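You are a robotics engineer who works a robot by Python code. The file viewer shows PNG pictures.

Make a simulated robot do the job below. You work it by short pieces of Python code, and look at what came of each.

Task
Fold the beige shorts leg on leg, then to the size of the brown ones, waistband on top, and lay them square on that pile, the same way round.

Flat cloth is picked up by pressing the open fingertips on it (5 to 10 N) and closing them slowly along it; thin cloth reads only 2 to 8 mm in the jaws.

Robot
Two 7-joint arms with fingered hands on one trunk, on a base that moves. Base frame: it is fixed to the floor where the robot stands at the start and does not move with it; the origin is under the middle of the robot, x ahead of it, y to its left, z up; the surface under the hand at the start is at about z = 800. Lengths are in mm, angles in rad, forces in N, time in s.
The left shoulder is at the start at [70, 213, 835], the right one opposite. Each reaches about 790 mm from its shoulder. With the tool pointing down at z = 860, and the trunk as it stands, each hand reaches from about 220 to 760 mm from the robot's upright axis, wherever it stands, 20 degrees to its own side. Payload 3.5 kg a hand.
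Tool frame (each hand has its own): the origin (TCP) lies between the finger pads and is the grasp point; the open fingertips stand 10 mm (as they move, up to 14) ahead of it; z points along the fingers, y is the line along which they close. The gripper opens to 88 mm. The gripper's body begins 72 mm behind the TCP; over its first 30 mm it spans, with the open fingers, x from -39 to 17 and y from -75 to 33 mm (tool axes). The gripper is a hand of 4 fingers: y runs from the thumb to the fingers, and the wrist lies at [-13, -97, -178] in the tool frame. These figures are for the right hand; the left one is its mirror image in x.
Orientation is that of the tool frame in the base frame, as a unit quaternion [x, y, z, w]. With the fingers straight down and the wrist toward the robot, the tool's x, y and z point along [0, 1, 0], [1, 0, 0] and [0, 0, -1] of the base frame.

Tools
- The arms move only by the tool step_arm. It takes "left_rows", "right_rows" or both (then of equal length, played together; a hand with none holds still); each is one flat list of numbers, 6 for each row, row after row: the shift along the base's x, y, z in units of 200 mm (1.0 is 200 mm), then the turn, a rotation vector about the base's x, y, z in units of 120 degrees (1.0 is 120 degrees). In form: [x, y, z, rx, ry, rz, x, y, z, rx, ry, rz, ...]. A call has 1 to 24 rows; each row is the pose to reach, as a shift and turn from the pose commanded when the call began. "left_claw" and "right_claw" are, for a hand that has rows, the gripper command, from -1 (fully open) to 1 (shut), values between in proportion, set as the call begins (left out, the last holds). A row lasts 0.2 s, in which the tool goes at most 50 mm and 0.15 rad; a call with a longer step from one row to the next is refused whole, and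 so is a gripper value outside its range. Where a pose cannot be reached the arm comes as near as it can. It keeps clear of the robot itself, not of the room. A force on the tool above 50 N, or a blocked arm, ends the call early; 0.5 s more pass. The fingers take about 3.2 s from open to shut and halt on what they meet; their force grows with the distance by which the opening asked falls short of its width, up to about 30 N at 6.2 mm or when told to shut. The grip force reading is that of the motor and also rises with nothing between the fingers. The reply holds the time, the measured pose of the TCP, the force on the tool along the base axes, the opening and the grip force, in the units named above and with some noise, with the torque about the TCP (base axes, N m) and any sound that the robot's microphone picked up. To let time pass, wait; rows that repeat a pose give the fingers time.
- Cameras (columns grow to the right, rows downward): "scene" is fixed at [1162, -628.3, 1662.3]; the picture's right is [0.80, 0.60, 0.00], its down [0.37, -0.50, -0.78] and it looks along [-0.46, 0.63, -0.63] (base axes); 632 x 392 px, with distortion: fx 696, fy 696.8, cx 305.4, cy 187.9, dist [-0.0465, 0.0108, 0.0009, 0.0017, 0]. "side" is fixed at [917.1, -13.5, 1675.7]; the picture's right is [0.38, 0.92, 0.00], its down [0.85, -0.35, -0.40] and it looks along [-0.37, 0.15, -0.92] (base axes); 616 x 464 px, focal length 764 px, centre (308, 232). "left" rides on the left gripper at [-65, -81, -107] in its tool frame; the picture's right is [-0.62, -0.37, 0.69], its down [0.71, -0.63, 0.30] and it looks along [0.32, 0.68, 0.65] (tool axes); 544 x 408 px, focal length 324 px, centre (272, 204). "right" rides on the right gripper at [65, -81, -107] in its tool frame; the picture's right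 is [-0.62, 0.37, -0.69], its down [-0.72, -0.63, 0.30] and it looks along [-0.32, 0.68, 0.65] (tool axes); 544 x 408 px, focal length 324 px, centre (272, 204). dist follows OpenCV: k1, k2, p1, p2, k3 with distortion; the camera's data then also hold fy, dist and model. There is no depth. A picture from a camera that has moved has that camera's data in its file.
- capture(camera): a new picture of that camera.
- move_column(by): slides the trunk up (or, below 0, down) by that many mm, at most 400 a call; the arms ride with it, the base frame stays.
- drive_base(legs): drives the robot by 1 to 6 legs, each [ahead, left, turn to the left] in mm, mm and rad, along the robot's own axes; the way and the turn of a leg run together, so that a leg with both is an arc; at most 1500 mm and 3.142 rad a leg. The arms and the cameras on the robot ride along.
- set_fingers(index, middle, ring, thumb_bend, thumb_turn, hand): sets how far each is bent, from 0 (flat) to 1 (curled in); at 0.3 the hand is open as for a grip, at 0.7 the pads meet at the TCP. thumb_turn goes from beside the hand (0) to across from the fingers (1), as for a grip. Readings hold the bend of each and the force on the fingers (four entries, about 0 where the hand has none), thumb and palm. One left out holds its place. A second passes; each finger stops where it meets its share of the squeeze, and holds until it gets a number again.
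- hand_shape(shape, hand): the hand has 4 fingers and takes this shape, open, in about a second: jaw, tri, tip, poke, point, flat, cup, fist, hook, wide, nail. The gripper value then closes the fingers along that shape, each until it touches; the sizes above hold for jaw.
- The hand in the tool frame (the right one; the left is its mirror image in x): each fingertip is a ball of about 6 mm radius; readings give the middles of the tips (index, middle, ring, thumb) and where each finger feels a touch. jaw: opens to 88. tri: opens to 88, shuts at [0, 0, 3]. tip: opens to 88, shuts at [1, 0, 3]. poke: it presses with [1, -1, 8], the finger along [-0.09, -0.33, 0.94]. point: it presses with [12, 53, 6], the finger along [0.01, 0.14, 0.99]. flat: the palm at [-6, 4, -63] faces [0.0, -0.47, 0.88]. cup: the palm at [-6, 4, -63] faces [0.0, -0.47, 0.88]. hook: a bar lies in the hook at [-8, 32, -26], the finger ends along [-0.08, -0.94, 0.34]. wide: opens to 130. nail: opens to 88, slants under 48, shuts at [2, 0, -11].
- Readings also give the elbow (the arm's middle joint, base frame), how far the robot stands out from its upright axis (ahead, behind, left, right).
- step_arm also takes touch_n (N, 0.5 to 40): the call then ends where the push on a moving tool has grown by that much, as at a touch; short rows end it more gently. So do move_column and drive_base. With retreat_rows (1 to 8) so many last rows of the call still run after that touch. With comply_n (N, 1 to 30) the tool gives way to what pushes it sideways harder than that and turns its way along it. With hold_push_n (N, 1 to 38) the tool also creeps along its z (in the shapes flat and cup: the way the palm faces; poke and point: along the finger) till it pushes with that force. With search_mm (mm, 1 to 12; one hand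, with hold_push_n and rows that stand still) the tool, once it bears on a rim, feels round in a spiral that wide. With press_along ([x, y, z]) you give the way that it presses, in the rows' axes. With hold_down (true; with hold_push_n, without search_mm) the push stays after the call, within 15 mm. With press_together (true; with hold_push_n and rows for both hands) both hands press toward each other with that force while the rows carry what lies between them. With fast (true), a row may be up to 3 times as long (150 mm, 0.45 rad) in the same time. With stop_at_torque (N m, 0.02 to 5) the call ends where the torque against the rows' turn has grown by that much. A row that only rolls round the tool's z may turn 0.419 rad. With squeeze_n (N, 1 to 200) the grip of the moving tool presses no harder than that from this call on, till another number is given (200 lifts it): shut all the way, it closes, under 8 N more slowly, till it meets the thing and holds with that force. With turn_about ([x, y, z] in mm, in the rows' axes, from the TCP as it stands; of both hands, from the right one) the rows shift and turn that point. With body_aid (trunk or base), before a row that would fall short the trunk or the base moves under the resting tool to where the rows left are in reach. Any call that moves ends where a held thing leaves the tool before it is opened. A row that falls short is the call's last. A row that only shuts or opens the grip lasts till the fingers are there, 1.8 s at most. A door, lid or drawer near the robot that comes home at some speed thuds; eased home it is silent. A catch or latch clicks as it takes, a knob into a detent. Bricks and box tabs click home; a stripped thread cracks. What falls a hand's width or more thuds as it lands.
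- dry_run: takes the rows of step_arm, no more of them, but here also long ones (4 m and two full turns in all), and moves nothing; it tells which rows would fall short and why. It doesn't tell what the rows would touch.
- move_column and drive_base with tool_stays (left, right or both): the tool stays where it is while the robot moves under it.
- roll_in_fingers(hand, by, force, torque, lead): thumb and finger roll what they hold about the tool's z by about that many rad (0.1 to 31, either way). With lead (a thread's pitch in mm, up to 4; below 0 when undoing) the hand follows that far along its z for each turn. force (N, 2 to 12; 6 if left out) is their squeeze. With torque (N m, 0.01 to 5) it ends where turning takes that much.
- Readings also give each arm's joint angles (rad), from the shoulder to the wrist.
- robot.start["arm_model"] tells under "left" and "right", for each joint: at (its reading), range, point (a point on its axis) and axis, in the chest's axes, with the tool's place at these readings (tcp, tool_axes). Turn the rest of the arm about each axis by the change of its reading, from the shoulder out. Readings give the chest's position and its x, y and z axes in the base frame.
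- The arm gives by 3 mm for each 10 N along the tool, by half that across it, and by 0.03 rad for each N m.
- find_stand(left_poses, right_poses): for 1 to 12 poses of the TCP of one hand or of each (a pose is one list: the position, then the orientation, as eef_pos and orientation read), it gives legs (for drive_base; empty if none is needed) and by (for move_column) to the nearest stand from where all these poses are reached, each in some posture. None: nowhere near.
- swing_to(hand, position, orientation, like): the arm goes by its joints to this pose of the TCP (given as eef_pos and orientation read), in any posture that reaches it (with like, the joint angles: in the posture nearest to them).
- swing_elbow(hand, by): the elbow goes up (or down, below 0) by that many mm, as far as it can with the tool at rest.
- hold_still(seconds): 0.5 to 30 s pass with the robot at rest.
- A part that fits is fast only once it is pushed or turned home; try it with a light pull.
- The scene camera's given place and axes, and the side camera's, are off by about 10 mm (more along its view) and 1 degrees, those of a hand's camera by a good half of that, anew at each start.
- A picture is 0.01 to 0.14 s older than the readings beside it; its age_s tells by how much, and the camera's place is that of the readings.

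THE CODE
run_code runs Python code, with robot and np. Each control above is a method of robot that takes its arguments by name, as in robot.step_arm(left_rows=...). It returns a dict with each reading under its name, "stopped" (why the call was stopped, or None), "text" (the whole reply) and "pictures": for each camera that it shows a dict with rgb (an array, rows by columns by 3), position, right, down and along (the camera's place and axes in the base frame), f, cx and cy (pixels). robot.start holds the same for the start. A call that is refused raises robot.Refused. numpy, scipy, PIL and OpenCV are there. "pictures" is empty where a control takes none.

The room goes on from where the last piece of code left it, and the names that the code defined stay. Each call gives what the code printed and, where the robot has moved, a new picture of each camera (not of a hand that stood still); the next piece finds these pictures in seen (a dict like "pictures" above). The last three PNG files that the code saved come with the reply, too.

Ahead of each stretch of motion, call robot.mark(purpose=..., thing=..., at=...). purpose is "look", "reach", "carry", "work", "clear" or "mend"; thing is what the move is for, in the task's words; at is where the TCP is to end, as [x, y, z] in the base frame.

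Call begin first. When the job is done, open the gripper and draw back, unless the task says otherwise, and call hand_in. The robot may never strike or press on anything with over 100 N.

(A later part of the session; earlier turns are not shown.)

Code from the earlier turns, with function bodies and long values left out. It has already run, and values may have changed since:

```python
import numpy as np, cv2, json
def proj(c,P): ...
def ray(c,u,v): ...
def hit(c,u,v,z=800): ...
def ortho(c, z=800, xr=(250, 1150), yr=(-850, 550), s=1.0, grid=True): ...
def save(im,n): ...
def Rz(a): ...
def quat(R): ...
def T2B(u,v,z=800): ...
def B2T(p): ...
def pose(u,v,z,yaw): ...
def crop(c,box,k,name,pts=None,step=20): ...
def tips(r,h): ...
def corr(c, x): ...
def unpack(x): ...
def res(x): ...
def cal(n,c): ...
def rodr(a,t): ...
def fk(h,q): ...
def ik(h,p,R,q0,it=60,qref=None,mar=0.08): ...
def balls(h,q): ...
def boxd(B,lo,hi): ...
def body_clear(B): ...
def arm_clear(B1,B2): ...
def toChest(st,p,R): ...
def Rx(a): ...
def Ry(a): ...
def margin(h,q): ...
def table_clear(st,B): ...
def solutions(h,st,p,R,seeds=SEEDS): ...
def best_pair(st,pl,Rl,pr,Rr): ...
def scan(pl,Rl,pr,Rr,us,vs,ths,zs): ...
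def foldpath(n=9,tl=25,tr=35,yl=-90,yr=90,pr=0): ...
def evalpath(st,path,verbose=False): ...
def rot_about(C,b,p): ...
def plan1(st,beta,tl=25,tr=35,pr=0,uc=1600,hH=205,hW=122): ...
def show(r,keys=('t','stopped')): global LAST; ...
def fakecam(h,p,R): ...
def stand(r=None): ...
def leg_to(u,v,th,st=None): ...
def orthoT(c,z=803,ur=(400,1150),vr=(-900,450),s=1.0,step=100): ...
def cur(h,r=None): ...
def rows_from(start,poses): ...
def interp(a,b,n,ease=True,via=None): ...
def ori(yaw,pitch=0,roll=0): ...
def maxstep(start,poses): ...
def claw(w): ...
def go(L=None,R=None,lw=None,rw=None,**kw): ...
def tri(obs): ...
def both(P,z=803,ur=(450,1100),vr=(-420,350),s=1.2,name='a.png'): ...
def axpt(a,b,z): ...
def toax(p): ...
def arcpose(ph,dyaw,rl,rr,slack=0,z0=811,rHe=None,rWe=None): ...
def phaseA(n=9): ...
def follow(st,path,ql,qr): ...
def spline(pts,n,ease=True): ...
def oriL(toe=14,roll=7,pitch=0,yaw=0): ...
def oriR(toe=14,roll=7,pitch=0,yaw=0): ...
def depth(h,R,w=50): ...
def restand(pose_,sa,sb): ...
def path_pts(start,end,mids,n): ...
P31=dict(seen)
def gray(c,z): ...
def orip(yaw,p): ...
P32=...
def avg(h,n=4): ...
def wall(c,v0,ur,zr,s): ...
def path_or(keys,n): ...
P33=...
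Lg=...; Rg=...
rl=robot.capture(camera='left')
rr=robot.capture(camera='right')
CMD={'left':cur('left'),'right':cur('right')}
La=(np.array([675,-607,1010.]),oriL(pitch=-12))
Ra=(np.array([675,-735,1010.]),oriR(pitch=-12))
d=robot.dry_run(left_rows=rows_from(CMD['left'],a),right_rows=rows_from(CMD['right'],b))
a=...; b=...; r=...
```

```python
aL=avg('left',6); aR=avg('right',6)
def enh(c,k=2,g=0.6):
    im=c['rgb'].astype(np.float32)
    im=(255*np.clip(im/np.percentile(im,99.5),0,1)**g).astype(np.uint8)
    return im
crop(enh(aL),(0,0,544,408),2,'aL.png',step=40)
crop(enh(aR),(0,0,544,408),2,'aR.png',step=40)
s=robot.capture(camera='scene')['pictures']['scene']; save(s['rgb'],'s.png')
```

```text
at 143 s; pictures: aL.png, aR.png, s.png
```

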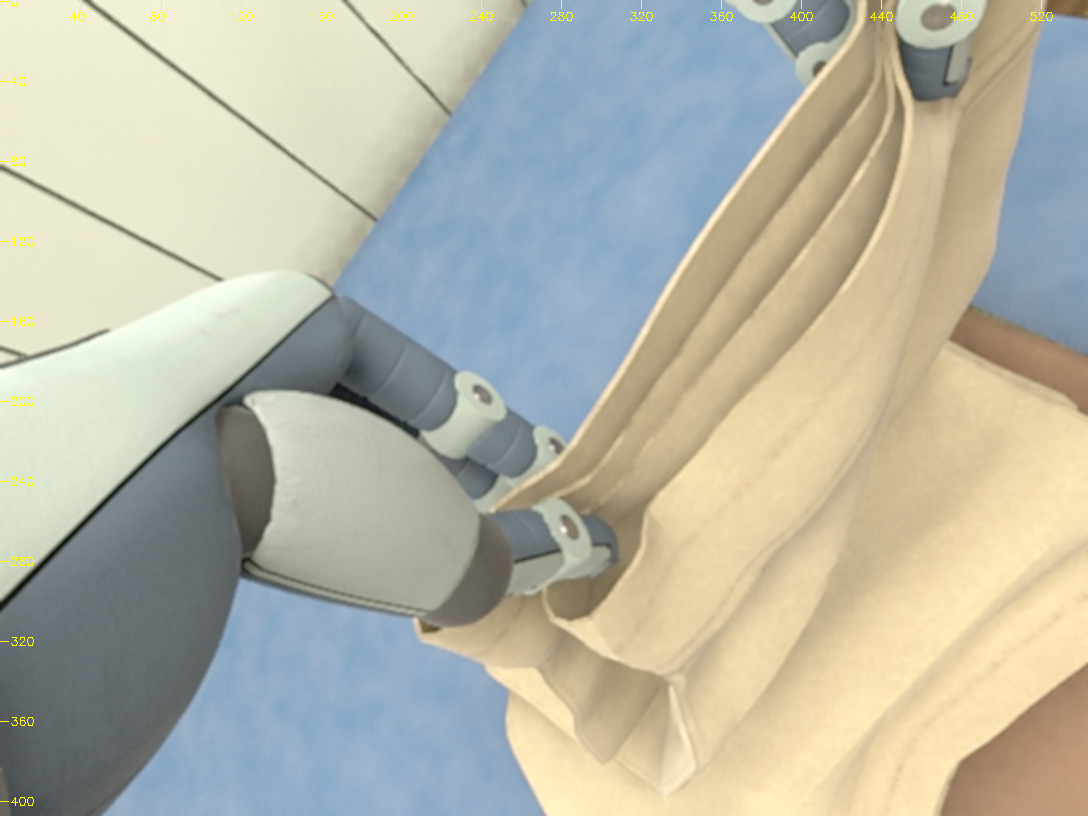

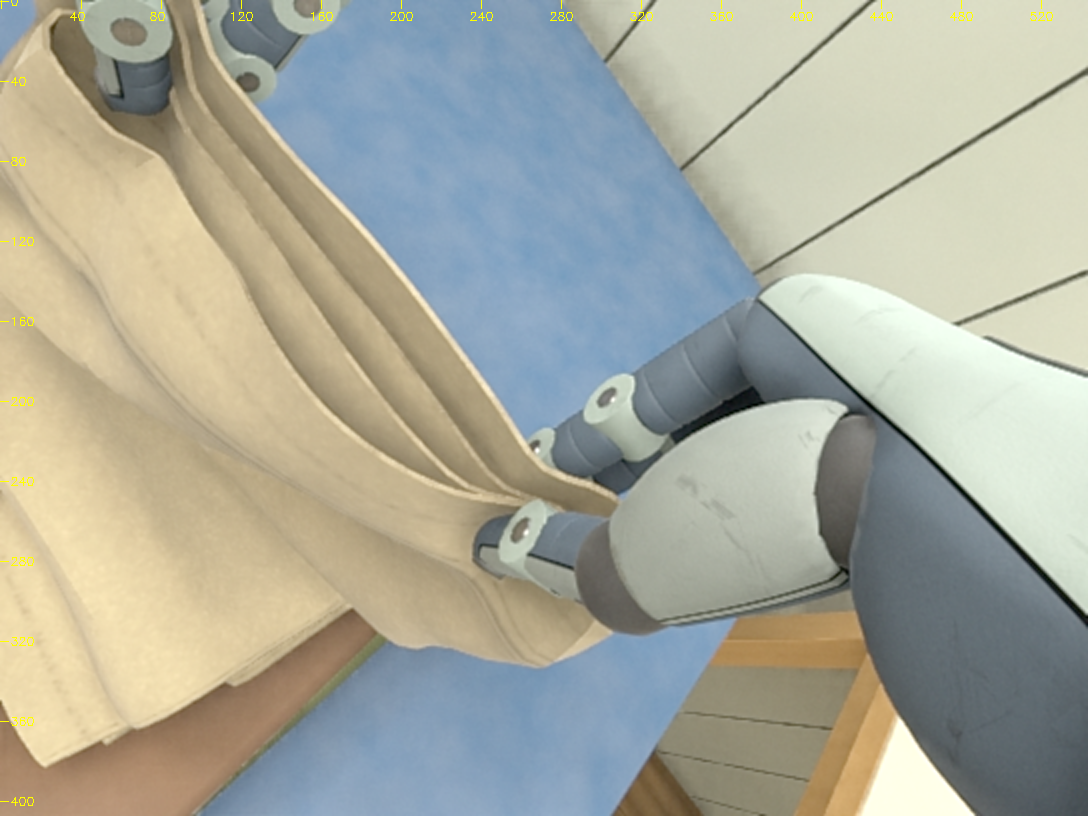

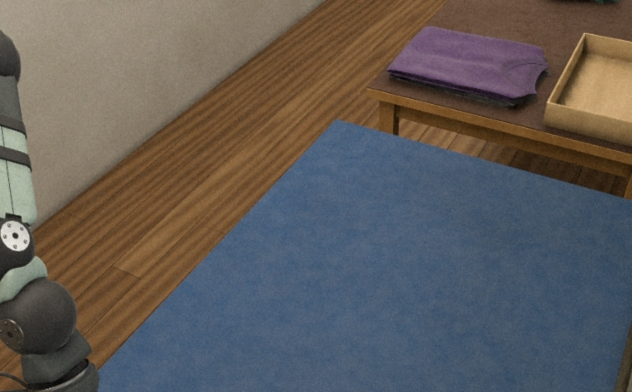

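```python
aL=avg('left',12); aR=avg('right',12)
def enh2(c,box,k,name,lo=5,hi=99.5):
    x0,y0,x1,y1=box
    im=c['rgb'].astype(np.float32)
    sub=im[y0:y1,x0:x1]
    a,b=np.percentile(sub,lo),np.percentile(sub,hi)
    g=cv2.GaussianBlur(im,(0,0),2.0)
    im=im+1.2*(im-g)
    im=(255*np.clip((im-a)/(b-a),0,1)).astype(np.uint8)
    return crop(im,box,k,name,step=20)
enh2(aR,(0,220,220,408),5,'r.png')
enh2(aL,(330,140,544,408),4,'l.png')
cL=cal('left',aL); cR=cal('right',aR)
for c in (cL,cR): c['rgb']=np.clip(c['rgb'],0,255).astype(np.uint8)
o1=orthoT(cL,832,(470,800),(-800,-420),1.6); o2=orthoT(cR,832,(470,800),(-800,-420),1.6)
save(np.hstack([o1,o2]),'o.png')
```

```text
at 143 s; pictures: r.png, l.png, o.png
```

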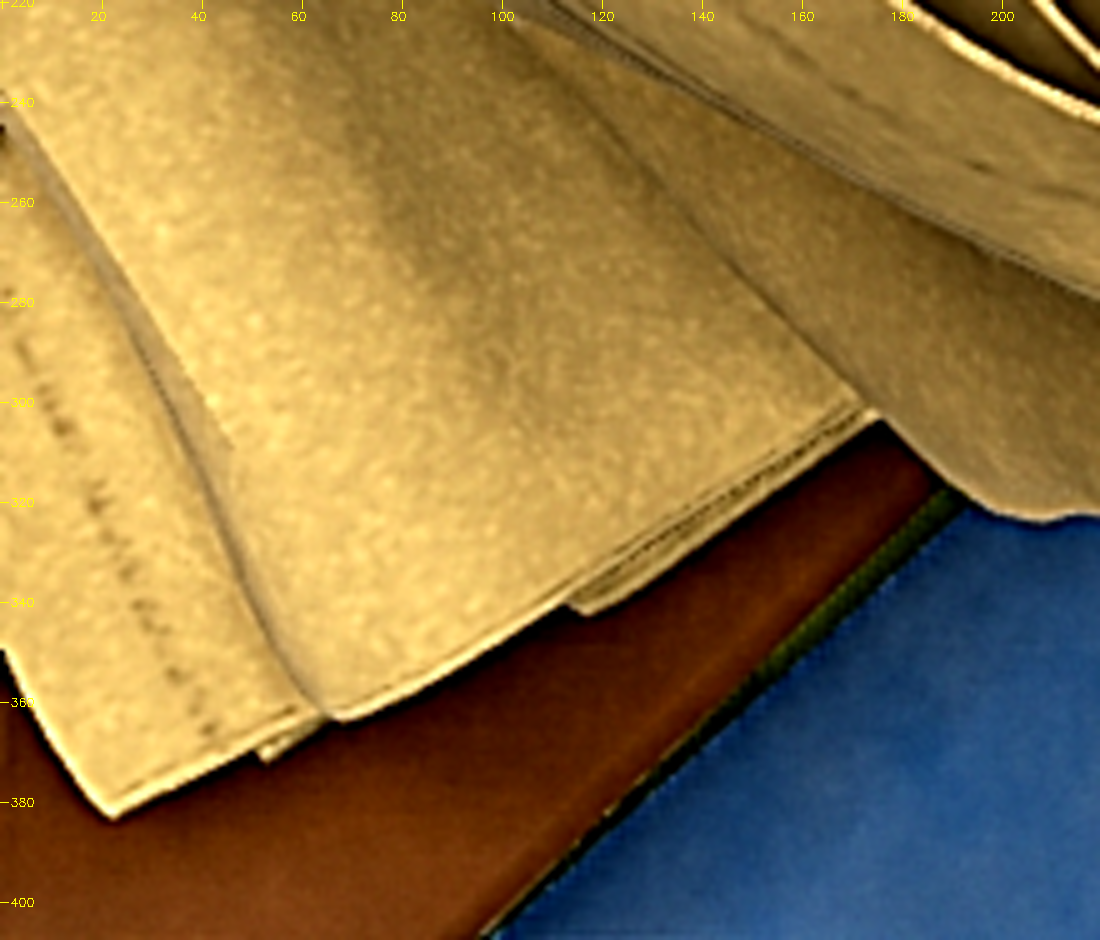

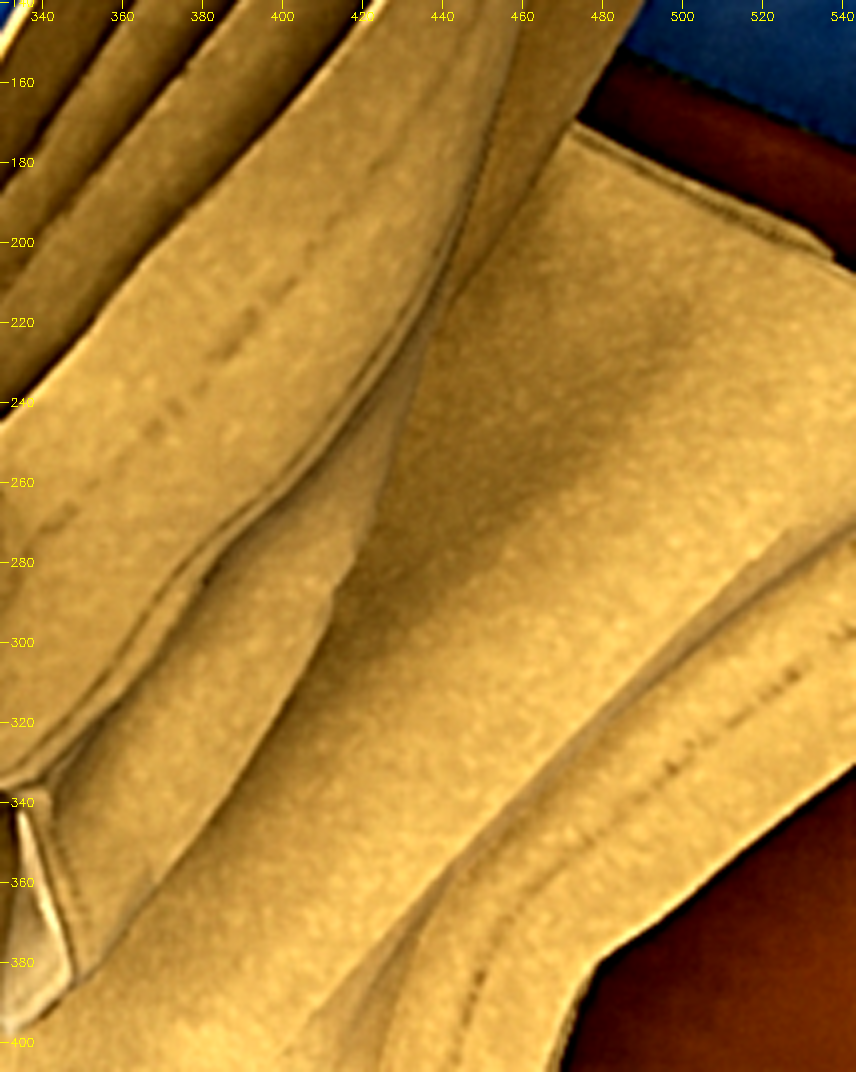

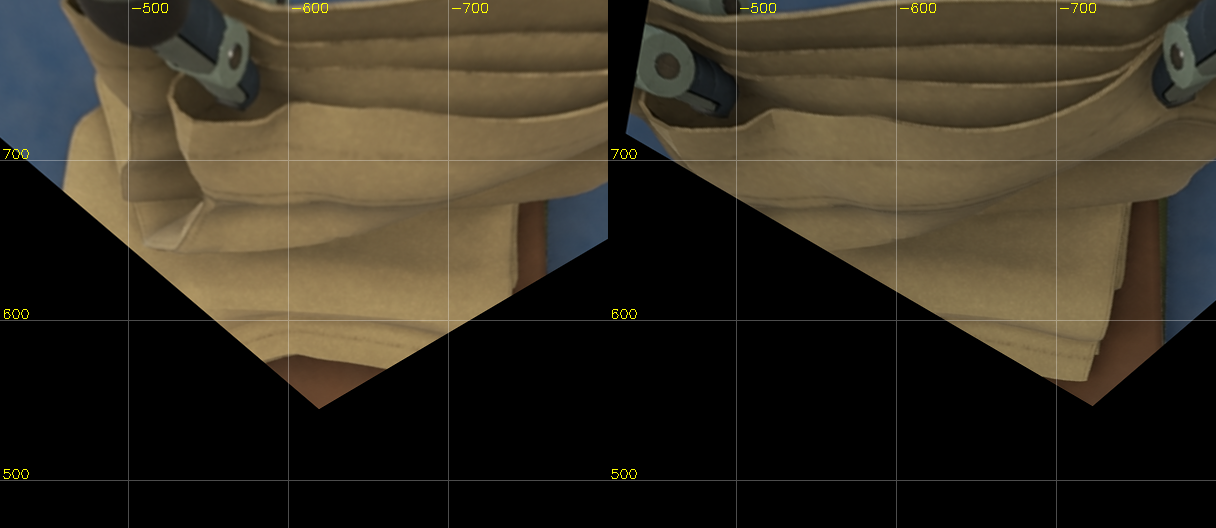

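```python
print(tri([(cL,(537,204)),(cR,(117,342.5))]))
print(robot.start['text'][:2500])
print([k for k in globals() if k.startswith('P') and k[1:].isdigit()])
print({k:v for k,v in LAST.items() if k not in('text','pictures')})
```

```text
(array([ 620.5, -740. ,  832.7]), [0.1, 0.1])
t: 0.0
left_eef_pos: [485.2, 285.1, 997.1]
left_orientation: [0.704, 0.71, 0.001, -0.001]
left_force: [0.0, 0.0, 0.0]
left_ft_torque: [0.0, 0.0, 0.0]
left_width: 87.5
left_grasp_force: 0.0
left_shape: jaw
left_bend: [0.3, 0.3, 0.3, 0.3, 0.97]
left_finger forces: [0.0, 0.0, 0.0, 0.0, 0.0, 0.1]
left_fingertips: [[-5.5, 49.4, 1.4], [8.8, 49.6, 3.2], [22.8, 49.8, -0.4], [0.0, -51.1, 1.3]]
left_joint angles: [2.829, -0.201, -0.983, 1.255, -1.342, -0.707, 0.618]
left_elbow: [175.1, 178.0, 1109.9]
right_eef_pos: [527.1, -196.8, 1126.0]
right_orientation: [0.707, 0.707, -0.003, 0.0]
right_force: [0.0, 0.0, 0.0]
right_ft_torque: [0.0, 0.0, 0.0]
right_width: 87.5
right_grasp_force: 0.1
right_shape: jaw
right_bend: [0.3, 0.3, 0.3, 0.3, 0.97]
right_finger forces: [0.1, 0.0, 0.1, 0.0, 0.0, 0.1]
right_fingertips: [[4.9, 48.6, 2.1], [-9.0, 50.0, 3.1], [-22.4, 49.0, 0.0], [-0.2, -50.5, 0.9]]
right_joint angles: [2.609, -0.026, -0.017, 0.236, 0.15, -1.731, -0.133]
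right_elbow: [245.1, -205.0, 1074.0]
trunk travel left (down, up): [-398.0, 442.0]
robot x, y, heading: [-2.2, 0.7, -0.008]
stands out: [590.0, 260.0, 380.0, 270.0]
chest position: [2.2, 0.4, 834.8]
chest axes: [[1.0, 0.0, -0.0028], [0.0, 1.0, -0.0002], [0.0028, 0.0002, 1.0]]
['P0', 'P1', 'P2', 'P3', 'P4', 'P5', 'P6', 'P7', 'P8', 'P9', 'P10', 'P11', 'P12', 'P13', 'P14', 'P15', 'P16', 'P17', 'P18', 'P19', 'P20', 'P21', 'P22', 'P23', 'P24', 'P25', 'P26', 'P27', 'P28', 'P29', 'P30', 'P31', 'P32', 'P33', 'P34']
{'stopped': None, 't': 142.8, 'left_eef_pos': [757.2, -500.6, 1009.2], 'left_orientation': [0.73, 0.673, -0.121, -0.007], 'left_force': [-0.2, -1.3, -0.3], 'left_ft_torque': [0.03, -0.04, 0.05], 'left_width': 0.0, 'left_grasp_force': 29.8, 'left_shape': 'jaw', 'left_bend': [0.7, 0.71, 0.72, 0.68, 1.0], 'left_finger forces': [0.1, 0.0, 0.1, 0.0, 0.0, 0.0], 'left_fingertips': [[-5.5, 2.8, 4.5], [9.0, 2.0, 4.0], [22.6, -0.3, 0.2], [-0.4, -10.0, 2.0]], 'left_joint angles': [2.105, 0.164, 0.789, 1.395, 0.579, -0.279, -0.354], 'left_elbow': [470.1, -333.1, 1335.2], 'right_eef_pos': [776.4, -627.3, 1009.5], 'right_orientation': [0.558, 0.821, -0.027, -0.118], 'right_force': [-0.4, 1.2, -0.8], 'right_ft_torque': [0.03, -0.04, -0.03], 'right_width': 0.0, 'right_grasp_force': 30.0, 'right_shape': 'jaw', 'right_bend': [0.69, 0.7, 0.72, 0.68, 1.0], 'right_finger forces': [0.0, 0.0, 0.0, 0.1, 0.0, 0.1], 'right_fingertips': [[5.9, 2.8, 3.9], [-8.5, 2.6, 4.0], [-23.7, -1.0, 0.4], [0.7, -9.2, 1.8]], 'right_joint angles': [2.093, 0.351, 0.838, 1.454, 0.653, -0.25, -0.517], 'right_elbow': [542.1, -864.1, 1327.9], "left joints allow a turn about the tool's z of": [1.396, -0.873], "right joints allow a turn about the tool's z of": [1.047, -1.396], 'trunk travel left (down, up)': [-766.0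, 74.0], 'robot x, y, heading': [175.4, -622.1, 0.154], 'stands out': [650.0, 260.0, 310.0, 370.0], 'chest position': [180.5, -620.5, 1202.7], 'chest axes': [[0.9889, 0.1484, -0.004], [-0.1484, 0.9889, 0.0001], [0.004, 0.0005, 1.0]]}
at 143 s; pictures: none, as the robot has not moved
```

```python
for k in ('P0','P8','P10','P12','P14'):
    v=globals()[k]; print(k,type(v),list(v.keys()) if isinstance(v,dict) else None)
c=cal('side',robot.start['pictures']['side'])
o=orthoT(c,803,(400,1100),(-500,450),1.0); save(o,'o.png')
def pan(P):
    out=[]
    for h in ('left','right'):
        if h in P:
            c=cal(h,P[h]); out.append(orthoT(c,832,(440,820),(-820,-400),1.2))
    return np.hstack(out)
save(np.vstack([pan(P33),pan(P32),pan(P31)]),'p.png')
```

```text
P0 <class 'dict'> ['scene', 'right', 'left', 'side']
P8 <class 'dict'> ['scene', 'right', 'left', 'side']
P10 <class 'dict'> ['scene', 'right', 'left', 'side']
P12 <class 'dict'> ['scene', 'right', 'left', 'side']
P14 <class 'dict'> ['left', 'right']
at 143 s; pictures: o.png, p.png
```

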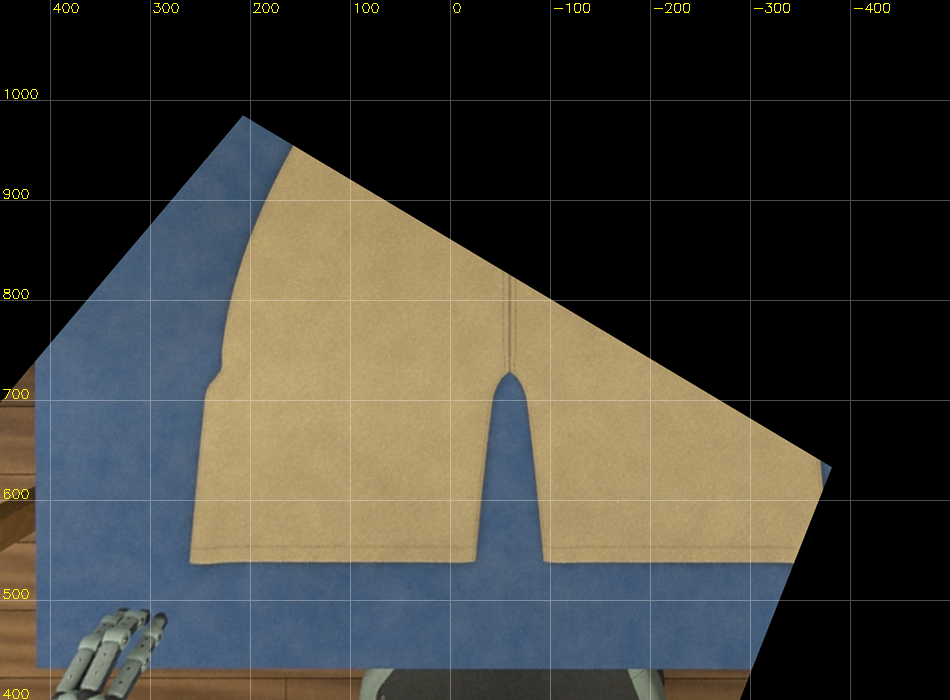

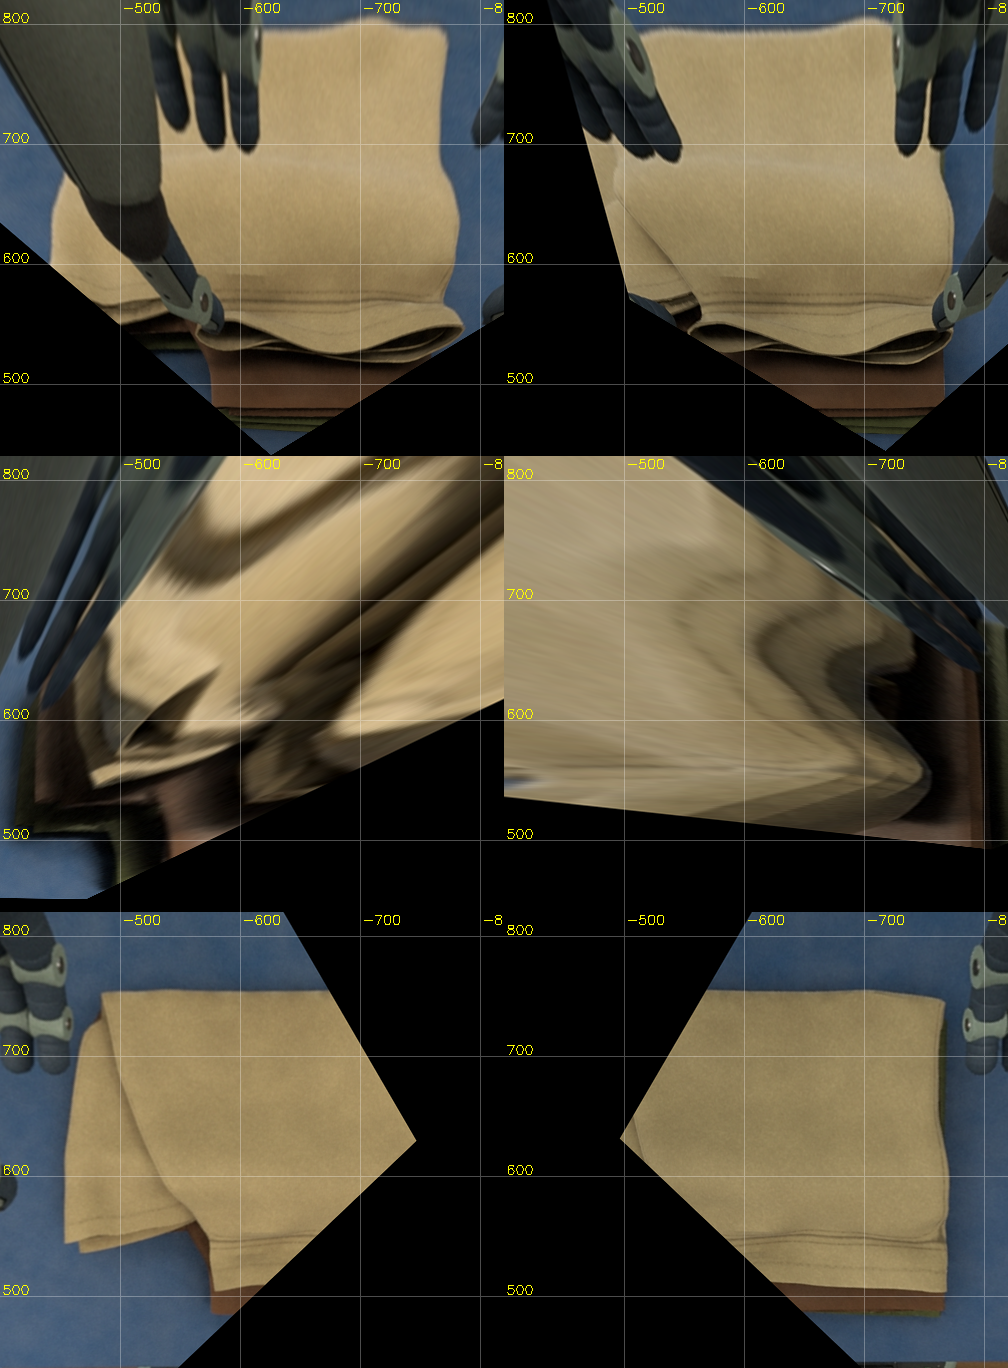

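```python
c=cal('scene',robot.start['pictures']['scene'])
o=orthoT(c,803,(400,1100),(-500,450),1.0); save(o,'o.png')
st=stand(); print(st)
ql=np.array(LAST['left_joint angles']); qr=np.array(LAST['right_joint angles'])
for zc in (1203,1270):
    s2=(st[0],st[1],st[2],zc); print('chest',zc)
    for p in(-12,0,10):
        print('pitch',p)
        path=[((np.array([u,-607,z]),oriL(pitch=p)),(np.array([u,-735,z]),oriR(pitch=p))) for u,z in((670,1080),(655,1160),(640,1230),(600,1270),(700,1170),(790,1080))]
        follow(s2,path,ql,qr)
```

```text
(np.float64(84.80162373090262), np.float64(-640.3639419249641), np.float64(0.0006012437960064287), np.float64(1202.7))
chest 1203
pitch -12
0 0 [115. 139. 361. 361.  12.] [ 2.23  0.16  0.82  1.36  0.65 -0.42 -0.36] [ 2.21  0.34  0.87  1.42  0.74 -0.39 -0.52]
0 0 [108. 131. 441. 441.  12.] [ 2.37  0.16  0.86  1.32  0.75 -0.58 -0.38] [ 2.36  0.33  0.9   1.38  0.85 -0.55 -0.54]
0 0 [101. 122. 465. 464.  12.] [ 2.49  0.12  0.88  1.22  0.84 -0.76 -0.43] [ 2.48  0.28  0.91  1.27  0.95 -0.71 -0.59]
0 0 [104. 127. 476. 474.  12.] [ 2.6   0.16  0.95  1.29  0.94 -0.8  -0.42] [ 2.6   0.32  0.96  1.35  1.05 -0.76 -0.58]
0 0 [ 95. 115. 446. 445.  12.] [ 2.3   0.02  0.72  1.01  0.66 -0.77 -0.42] [ 2.29  0.18  0.8   1.06  0.8  -0.72 -0.61]
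7 0 [110. 119. 359. 361.  14.] [ 1.77 -0.19  0.23  0.2   0.05 -1.1  -0.04] [ 1.8  -0.08  0.31  0.25  0.17 -1.1  -0.25]
pitch 0
0 0 [121. 150. 352. 352.  12.] [ 2.28  0.23  0.82  1.59  0.6  -0.1  -0.32] [ 2.25  0.44  0.88  1.65  0.67 -0.07 -0.49]
0 0 [119. 146. 432. 432.  12.] [ 2.42  0.25  0.9   1.57  0.71 -0.26 -0.32] [ 2.4   0.45  0.95  1.63  0.79 -0.23 -0.49]
0 0 [116. 142. 469. 465.  12.] [ 2.53  0.25  0.97  1.48  0.82 -0.42 -0.37] [ 2.51  0.43  1.02  1.54  0.92 -0.39 -0.52]
0 0 [121. 146. 478. 473.  12.] [ 2.62  0.29  1.07  1.54  0.94 -0.47 -0.36] [ 2.61  0.47  1.1   1.59  1.04 -0.44 -0.51]
0 0 [106. 132. 442. 442.  12.] [ 2.38  0.14  0.8   1.32  0.62 -0.4  -0.37] [ 2.35  0.34  0.89  1.37  0.74 -0.36 -0.56]
0 0 [108. 125. 352. 352.  12.] [ 2.   -0.05  0.63  0.77  0.44 -0.53 -0.44] [ 2.01  0.13  0.74  0.86  0.52 -0.47 -0.63]
pitch 10
0 0 [125. 158. 337. 337.  12.] [ 2.29  0.26  0.82  1.74  0.57  0.17 -0.31] [ 2.26  0.5   0.87  1.81  0.61  0.19 -0.5 ]
0 0 [125. 156. 417. 417.  12.] [ 2.45  0.3   0.91  1.73  0.69  0.   -0.3 ] [ 2.41  0.52  0.96  1.8   0.75  0.02 -0.47]
0 0 [126. 154. 470. 464.  12.] [ 2.54  0.32  1.01  1.66  0.81 -0.16 -0.33] [ 2.52  0.52  1.06  1.72  0.89 -0.13 -0.49]
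0 0 [132. 159. 477. 471.  12.] [ 2.63  0.37  1.13  1.72  0.95 -0.22 -0.31] [ 2.6   0.56  1.17  1.78  1.02 -0.2  -0.46]
0 0 [115. 144. 427. 427.  12.] [ 2.41  0.21  0.83  1.51  0.59 -0.12 -0.36] [ 2.37  0.43  0.91  1.57  0.68 -0.08 -0.54]
0 0 [111. 134. 337. 337.  12.] [ 2.09  0.04  0.64  1.06  0.37 -0.19 -0.42] [ 2.07  0.24  0.75  1.14  0.43 -0.15 -0.61]
chest 1270
pitch -12
0 0 [123. 147. 361. 361.  12.] [ 2.11  0.16  0.79  1.4   0.58 -0.28 -0.35] [ 2.09  0.36  0.84  1.46  0.65 -0.25 -0.52]
0 0 [116. 140. 441. 441.  12.] [ 2.28  0.19  0.84  1.44  0.67 -0.41 -0.34] [ 2.26  0.37  0.89  1.49  0.76 -0.38 -0.5 ]
0 0 [111. 135. 511. 511.  12.] [ 2.41  0.19  0.89  1.4   0.76 -0.56 -0.35] [ 2.39  0.37  0.93  1.46  0.87 -0.52 -0.51]
0 0 [117. 141. 530. 526.  12.] [ 2.52  0.25  0.97  1.51  0.86 -0.59 -0.32] [ 2.51  0.42  1.    1.57  0.96 -0.56 -0.47]
0 0 [104. 126. 451. 451.  12.] [ 2.23  0.07  0.72  1.16  0.57 -0.59 -0.36] [ 2.21  0.24  0.8   1.21  0.7  -0.54 -0.55]
4 0 [112. 120. 361. 361.  13.] [ 1.66 -0.19  0.19  0.2  -0.   -0.99 -0.01] [ 1.72 -0.08  0.44  0.31  0.33 -0.93 -0.45]
pitch 0
0 0 [127. 156. 352. 352.  12.] [ 2.15  0.22  0.78  1.61  0.53  0.05 -0.33] [ 2.12  0.44  0.83  1.68  0.58  0.07 -0.51]
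0 0 [123. 152. 432. 432.  12.] [ 2.32  0.26  0.85  1.65  0.63 -0.1  -0.3 ] [ 2.29  0.47  0.9   1.72  0.71 -0.07 -0.47]
0 0 [122. 150. 502. 502.  12.] [ 2.45  0.28  0.93  1.63  0.74 -0.24 -0.3 ] [ 2.42  0.48  0.98  1.69  0.83 -0.21 -0.46]
0 0 [128. 156. 532. 526.  12.] [ 2.55  0.34  1.03  1.73  0.85 -0.29 -0.26] [ 2.53  0.53  1.07  1.79  0.95 -0.27 -0.42]
0 0 [111. 139. 442. 442.  12.] [ 2.29  0.15  0.75  1.42  0.53 -0.24 -0.33] [ 2.26  0.36  0.83  1.48  0.63 -0.21 -0.51]
0 0 [116. 134. 352. 352.  12.] [ 1.89 -0.04  0.62  0.8   0.39 -0.4  -0.44] [ 1.91  0.14  0.72  0.9   0.44 -0.35 -0.62]
pitch 10
0 0 [129. 162. 337. 337.  12.] [ 2.16  0.24  0.76  1.75  0.48  0.32 -0.33] [ 2.12  0.49  0.81  1.82  0.49  0.33 -0.54]
0 0 [126. 159. 417. 417.  12.] [ 2.34  0.29  0.84  1.81  0.61  0.17 -0.28] [ 2.3   0.52  0.89  1.87  0.65  0.19 -0.47]
0 0 [128. 159. 487. 487.  12.] [ 2.47  0.33  0.94  1.8   0.72  0.02 -0.27] [ 2.44  0.55  0.99  1.86  0.79  0.04 -0.44]
0 0 [135. 165. 527. 525.  12.] [ 2.56  0.39  1.06  1.89  0.85 -0.05 -0.22] [ 2.53  0.6   1.09  1.95  0.93 -0.03 -0.38]
0 0 [116. 148. 427. 427.  12.] [ 2.32  0.2   0.75  1.59  0.49  0.03 -0.32] [ 2.28  0.43  0.82  1.65  0.56  0.06 -0.52]
0 0 [120. 142. 337. 337.  12.] [ 1.96  0.03  0.62  1.07  0.31 -0.07 -0.43] [ 1.95  0.23  0.72  1.15  0.34 -0.05 -0.62]
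at 143 s; pictures: o.png
```

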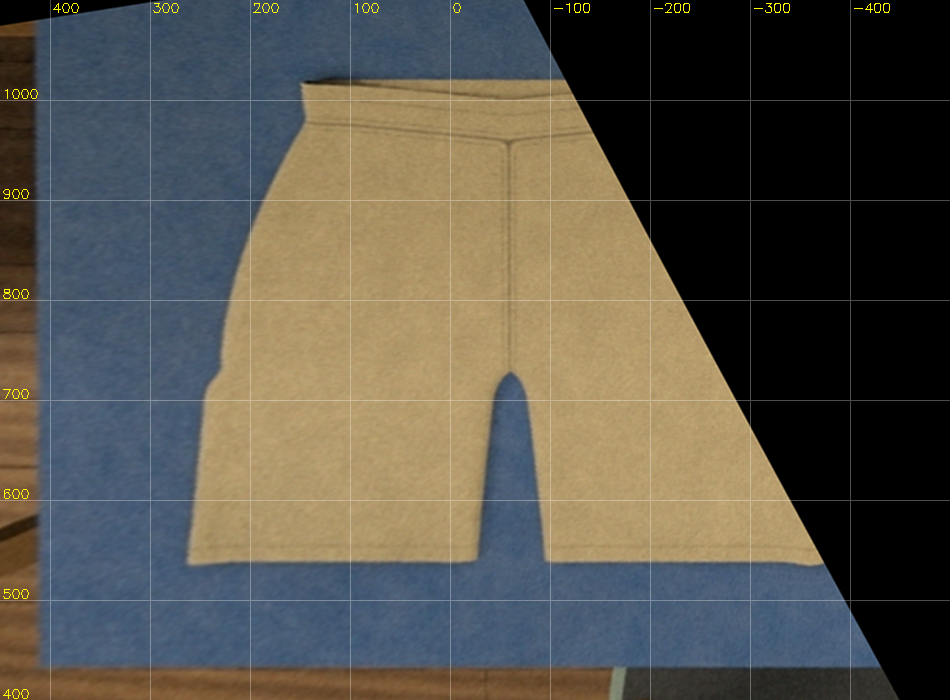

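```python
def pair(u,z,p,vl=-607,vr=-735): return (np.array([u,vl,z],float),oriL(pitch=p)),(np.array([u,vr,z],float),oriR(pitch=p))
eL,eR=pair(625,1240,-10)
L=interp(CMD['left'],eL,12,via=(680,-607,1130)); R=interp(CMD['right'],eR,12,via=(680,-735,1130))
d=robot.dry_run(left_rows=rows_from(CMD['left'],L),right_rows=rows_from(CMD['right'],R)); print(d['text'][:300])
assert 'every row' in d['text']
robot.mark(purpose='mend',thing='beige shorts',at=T2B(625,-607,1240).tolist())
r=go(L,R)
```

```text
every row is in reach
left fingertips at the last pose, as now bent (base frame): [[710.0, -514.0, 1235.0], [710.0, -500.0, 1233.0], [708.0, -485.0, 1236.0], [697.0, -508.0, 1238.0]]
right fingertips at the last pose, as now bent (base frame): [[726.0, -628.0, 1236.0], [731.0, -641.0, 1234.0], [734.
t 146.0 stopped None
left T [ 624.3 -607.3 1238.5] F [0.0, -2.5, -1.3] w 0.0 g 29.9 q [ 2.57  0.16  0.88  1.34  0.82 -0.72 -0.36]
right T [ 624.3 -735.1 1239.2] F [-0.5, 2.1, -1.5] w 0.0 g 30.1 q [ 2.56  0.33  0.92  1.4   0.92 -0.67 -0.53]
chest T [  85.3 -640.3 1202.5] head 0.0 [175.4, -622.1, 0.154]
["left joints allow a turn about the tool's z of: [1.222, -0.698]", "right joints allow a turn about the tool's z of: [0.873, -1.222]"]
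at 146 s; pictures: scene, right, left, side
```

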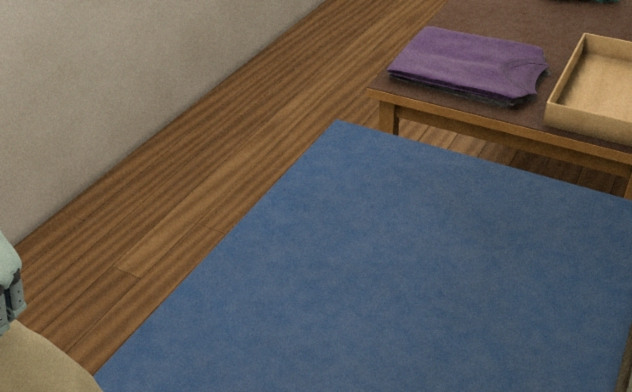

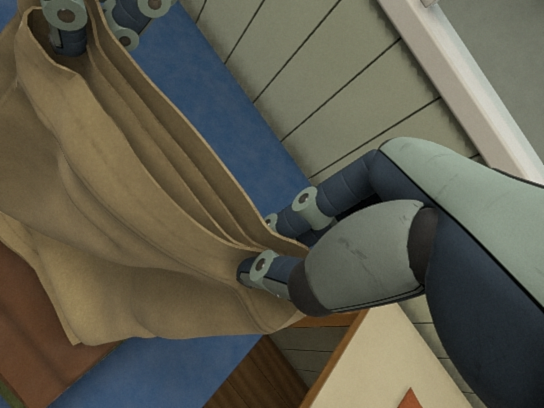

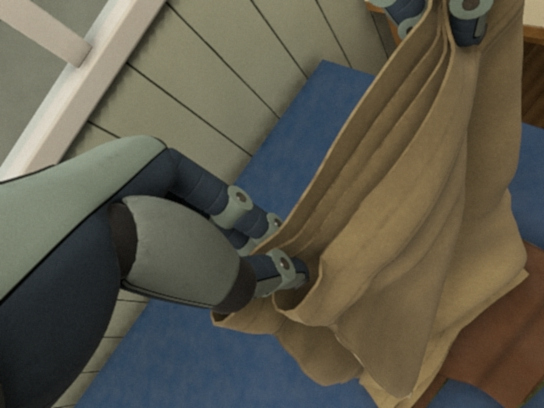

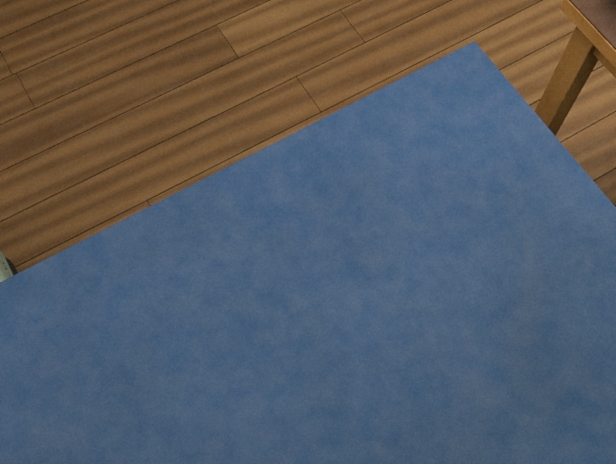

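```python
P35=dict(seen)
aL=avg('left',8); aR=avg('right',8)
i1=enh2(aR,(0,150,240,408),3,None); i2=enh2(aL,(304,150,544,408),3,None)
save(np.hstack([i2,i1]),'r.png')
cL=cal('left',aL); cR=cal('right',aR)
for c in (cL,cR): c['rgb']=np.clip(c['rgb']*1.4,0,255).astype(np.uint8)
o1=orthoT(cL,832,(420,800),(-820,-380),1.5); o2=orthoT(cR,832,(420,800),(-820,-380),1.5)
save(np.hstack([o1,o2]),'o.png')
```

```text
at 147 s; pictures: r.png, o.png
```

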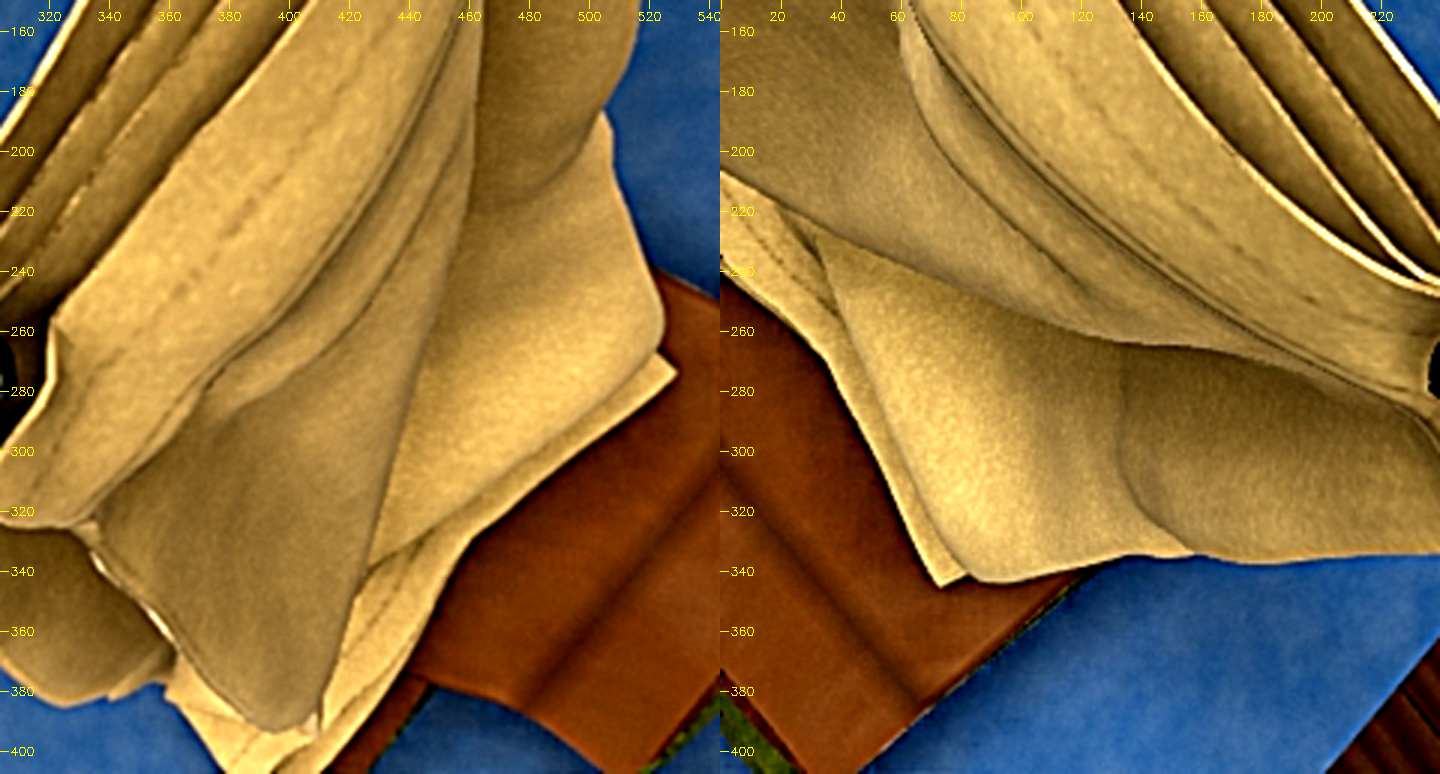

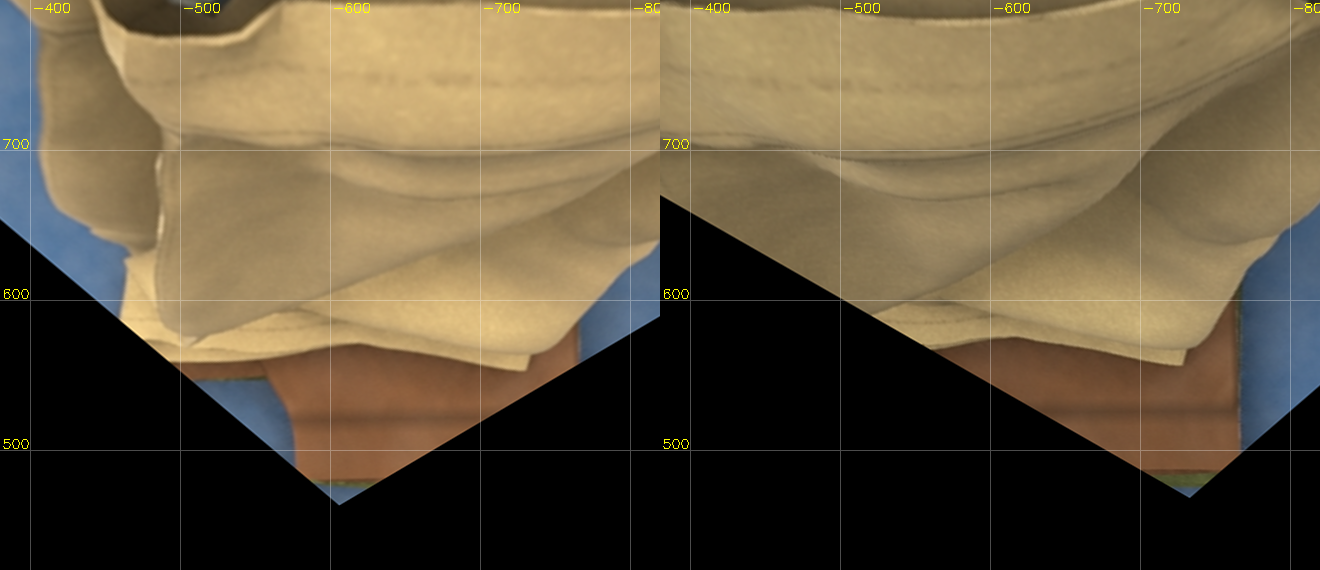

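```python
print('hem corner',tri([(cL,(529,274)),(cR,(73,345))]))
print('bulge',tri([(cL,(524,261)),(cR,(86,343))]))
print('notch',tri([(cL,(504,188)),(cR,(158,335))]))
print('notch2',tri([(cL,(507,205)),(cR,(140,334))]))
print('hem kink',tri([(cL,(461,329)),(cR,(36,272))]))
print(B2T(cL['position']),B2T(cR['position']))
# epipolar match along the right edge: left outline points against right outline
import numpy as np
gl=aL['rgb']; gr=aR['rgb']
def beige(im): return (im[...,0]>im[...,2]+12)&(im[...,1]>0.72*im[...,0])
ml=beige(gl); mr=beige(gr)
PL=[(np.max(np.nonzero(ml[y,440:535])[0])+440.5,y) for y in range(60,262,8)]
PR=[(x,np.max(np.nonzero(mr[280:346,x])[0])+280.5) for x in range(84,262)]
for a in PL:
    best=min(PR,key=lambda b:sum(np.abs(np.linalg.norm(proj(c,T2B(*tri([(cL,a),(cR,b)])[0]))-uv)) for c,uv in((cL,a),(cR,b))))
    print(a,best,tri([(cL,a),(cR,best)]))
```

```text
hem corner (array([ 555. , -727.2,  846.5]), [1.9, 1.8])
bulge (array([ 566.5, -734.6,  864.9]), [1.5, 1.5])
notch (array([ 618.2, -772.4,  965.1]), [1.8, 1.7])
notch2 (array([ 606.2, -759. ,  959.4]), [1.4, 1.4])
hem kink (array([ 574. , -619.1,  822.7]), [1.8, 1.9])
[ 548.60305081 -635.74633853 1368.29095492] [ 549.62401399 -708.47085211 1366.03963515]
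(np.float64(522.5), 60) (231, np.float64(333.5)) (array([ 611.8, -765.4, 1182.9]), [0.2, 0.1])
(np.float64(521.5), 68) (226, np.float64(333.5)) (array([ 611.6, -765.2, 1176.6]), [0.2, 0.2])
(np.float64(521.5), 76) (220, np.float64(333.5)) (array([ 610.5, -764. , 1171.5]), [0.2, 0.2])
(np.float64(522.5), 84) (214, np.float64(334.5)) (array([ 609.2, -763.4, 1165.5]), [0.2, 0.1])
(np.float64(520.5), 92) (210, np.float64(334.5)) (array([ 609.9, -764. , 1156.4]), [0.1, 0.1])
(np.float64(520.5), 100) (205, np.float64(334.5)) (array([ 609.3, -763.6, 1149.1]), [0.3, 0.3])
(np.float64(533.5), 108) (187, np.float64(336.5)) (array([ 597. , -753.2, 1162.9]), [0.2, 0.2])
(np.float64(524.5), 116) (190, np.float64(336.5)) (array([ 603.6, -759.6, 1140. ]), [0.0, 0.0])
(np.float64(534.5), 124) (175, np.float64(337.5)) (array([ 593.9, -751.1, 1150.7]), [0.0, 0.0])
(np.float64(518.5), 132) (184, np.float64(337.5)) (array([ 607.4, -764. , 1109.1]), [0.2, 0.2])
(np.float64(518.5), 140) (178, np.float64(337.5)) (array([ 606. , -762.6, 1100.6]), [0.2, 0.1])
(np.float64(517.5), 148) (172, np.float64(336.5)) (array([ 604.7, -760.3, 1092.8]), [0.2, 0.2])
(np.float64(516.5), 156) (166, np.float64(335.5)) (array([ 603.4, -758. , 1084.6]), [0.2, 0.2])
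(np.float64(514.5), 164) (161, np.float64(334.5)) (array([ 603.2, -756.7, 1072.4]), [0.2, 0.2])
(np.float64(511.5), 172) (158, np.float64(333.5)) (array([ 605.1, -757.5, 1052.8]), [0.3, 0.2])
(np.float64(507.5), 180) (156, np.float64(334.5)) (array([ 609.4, -762.3, 1018.6]), [0.0, 0.0])
(np.float64(505.5), 188) (152, np.float64(335.5)) (array([ 611.3, -764.9,  988.6]), [0.2, 0.2])
(np.float64(507.5), 196) (143, np.float64(334.5)) (array([ 604.9, -757.5,  991.5]), [0.2, 0.2])
(np.float64(507.5), 204) (137, np.float64(334.5)) (array([ 602.9, -755.5,  974.6]), [0.1, 0.1])
(np.float64(509.5), 212) (130, np.float64(336.5)) (array([ 599.1, -754.3,  956.2]), [0.2, 0.2])
(np.float64(512.5), 220) (124, np.float64(339.5)) (array([ 595.4, -755.4,  929.7]), [0.1, 0.1])
(np.float64(515.5), 228) (118, np.float64(344.5)) (array([ 591.8, -759.8,  887.6]), [0.2, 0.2])
(np.float64(518.5), 236) (107, np.float64(342.5)) (array([ 582.4, -747. ,  911.9]), [0.2, 0.2])
(np.float64(532.5), 244) (89, np.float64(344.5)) (array([ 565.1, -732.1,  971.2]), [0.1, 0.1])
(np.float64(525.5), 252) (90, np.float64(345.5)) (array([ 568.4, -738.3,  896.4]), [0.0, 0.0])
(np.float64(525.5), 260) (84, np.float64(343.5)) (array([ 564.7, -732.6,  884.7]), [0.8, 0.8])
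at 147 s; pictures: none, as the robot has not moved
```

```python
eL,eR=pair(520,1325,-8)
L=interp(CMD['left'],eL,9,via=(625,-607,1335)); R=interp(CMD['right'],eR,9,via=(625,-735,1335))
d=robot.dry_run(left_rows=rows_from(CMD['left'],L),right_rows=rows_from(CMD['right'],R)); print(d['text'][:300])
ql=np.array(LAST['left_joint angles']); qr=np.array(LAST['right_joint angles'])
follow(stand(),list(zip(L,R))[2::3],ql,qr)
assert 'every row' in d['text']
robot.mark(purpose='mend',thing='beige shorts',at=T2B(520,-607,1325).tolist())
r=go(L,R)
```

```text
every row is in reach
left fingertips at the last pose, as now bent (base frame): [[606.0, -529.0, 1321.0], [606.0, -515.0, 1319.0], [605.0, -501.0, 1321.0], [595.0, -523.0, 1322.0]]
right fingertips at the last pose, as now bent (base frame): [[622.0, -644.0, 1321.0], [628.0, -656.0, 1319.0], [630.
0 0 [ 96. 120. 477. 476.  12.] [ 2.62  0.11  0.88  1.2   0.88 -0.84 -0.43] [ 2.61  0.26  0.9   1.25  0.99 -0.8  -0.6 ]
0 0 [ 98. 122. 486. 485.  12.] [ 2.72  0.16  0.96  1.28  1.   -0.86 -0.45] [ 2.72  0.31  0.97  1.33  1.1  -0.82 -0.6 ]
0 0 [113. 138. 492. 490.  12.] [ 2.79  0.28  1.11  1.5   1.09 -0.78 -0.36] [ 2.8   0.43  1.1   1.56  1.18 -0.76 -0.5 ]
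t 149.3 stopped None
left T [ 519.  -608.1 1324.3] F [0.6, -3.2, -2.1] w 0.0 g 30.0 q [ 2.86  0.26  1.03  1.54  0.98 -0.82 -0.29]
right T [ 519.  -734.8 1324.9] F [-0.8, 3.4, -0.9] w 0.0 g 30.3 q [ 2.85  0.42  1.04  1.58  1.12 -0.8  -0.47]
chest T [  83.7 -640.5 1202.4] head 0.0 [175.4, -622.1, 0.154]
["left joints allow a turn about the tool's z of: [1.396, -0.698]", "right joints allow a turn about the tool's z of: [0.873, -1.396]"]
at 149 s; pictures: scene, right, left, side
```

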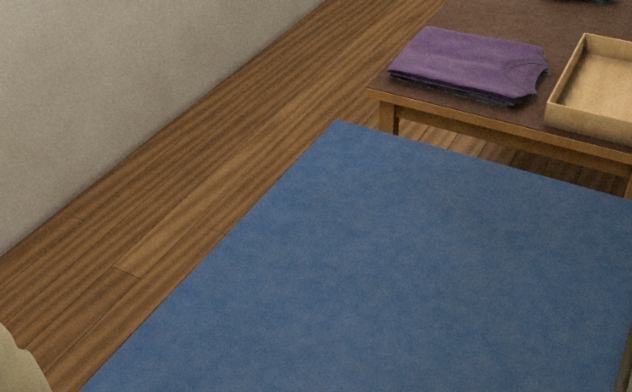

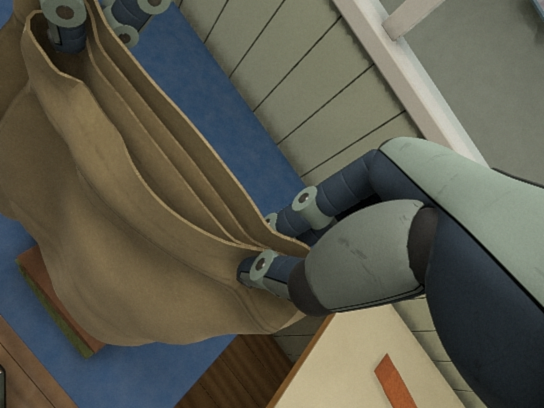

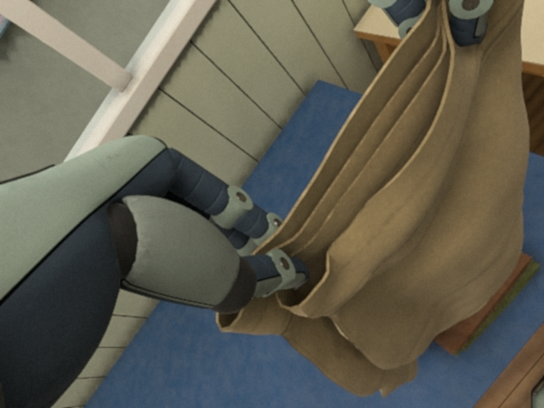

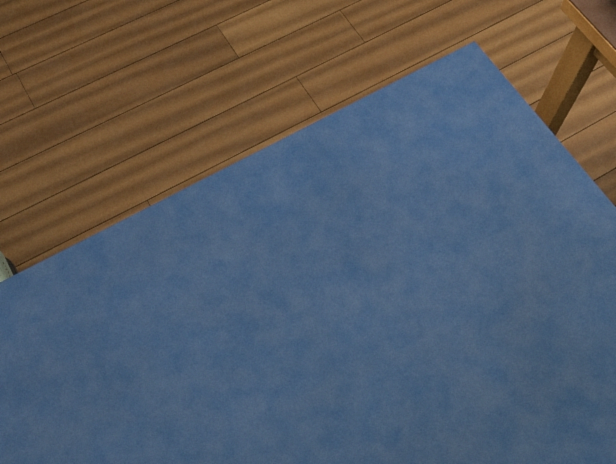

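```python
P36=dict(seen)
aL=avg('left',8); aR=avg('right',8)
i1=enh2(aR,(0,100,260,408),2.6,None); i2=enh2(aL,(284,100,544,408),2.6,None)
save(np.hstack([i2,i1]),'r.png')
cL=cal('left',aL); cR=cal('right',aR)
for c in (cL,cR): c['rgb']=np.clip(c['rgb']*1.4,0,255).astype(np.uint8)
o1=orthoT(cL,832,(350,730),(-820,-380),1.5); o2=orthoT(cR,832,(350,730),(-820,-380),1.5)
save(np.hstack([o1,o2]),'o.png')
print(B2T(cL['position']))
```

```text
[ 437.89760429 -635.78897838 1449.94046024]
at 155 s; pictures: r.png, o.png
```

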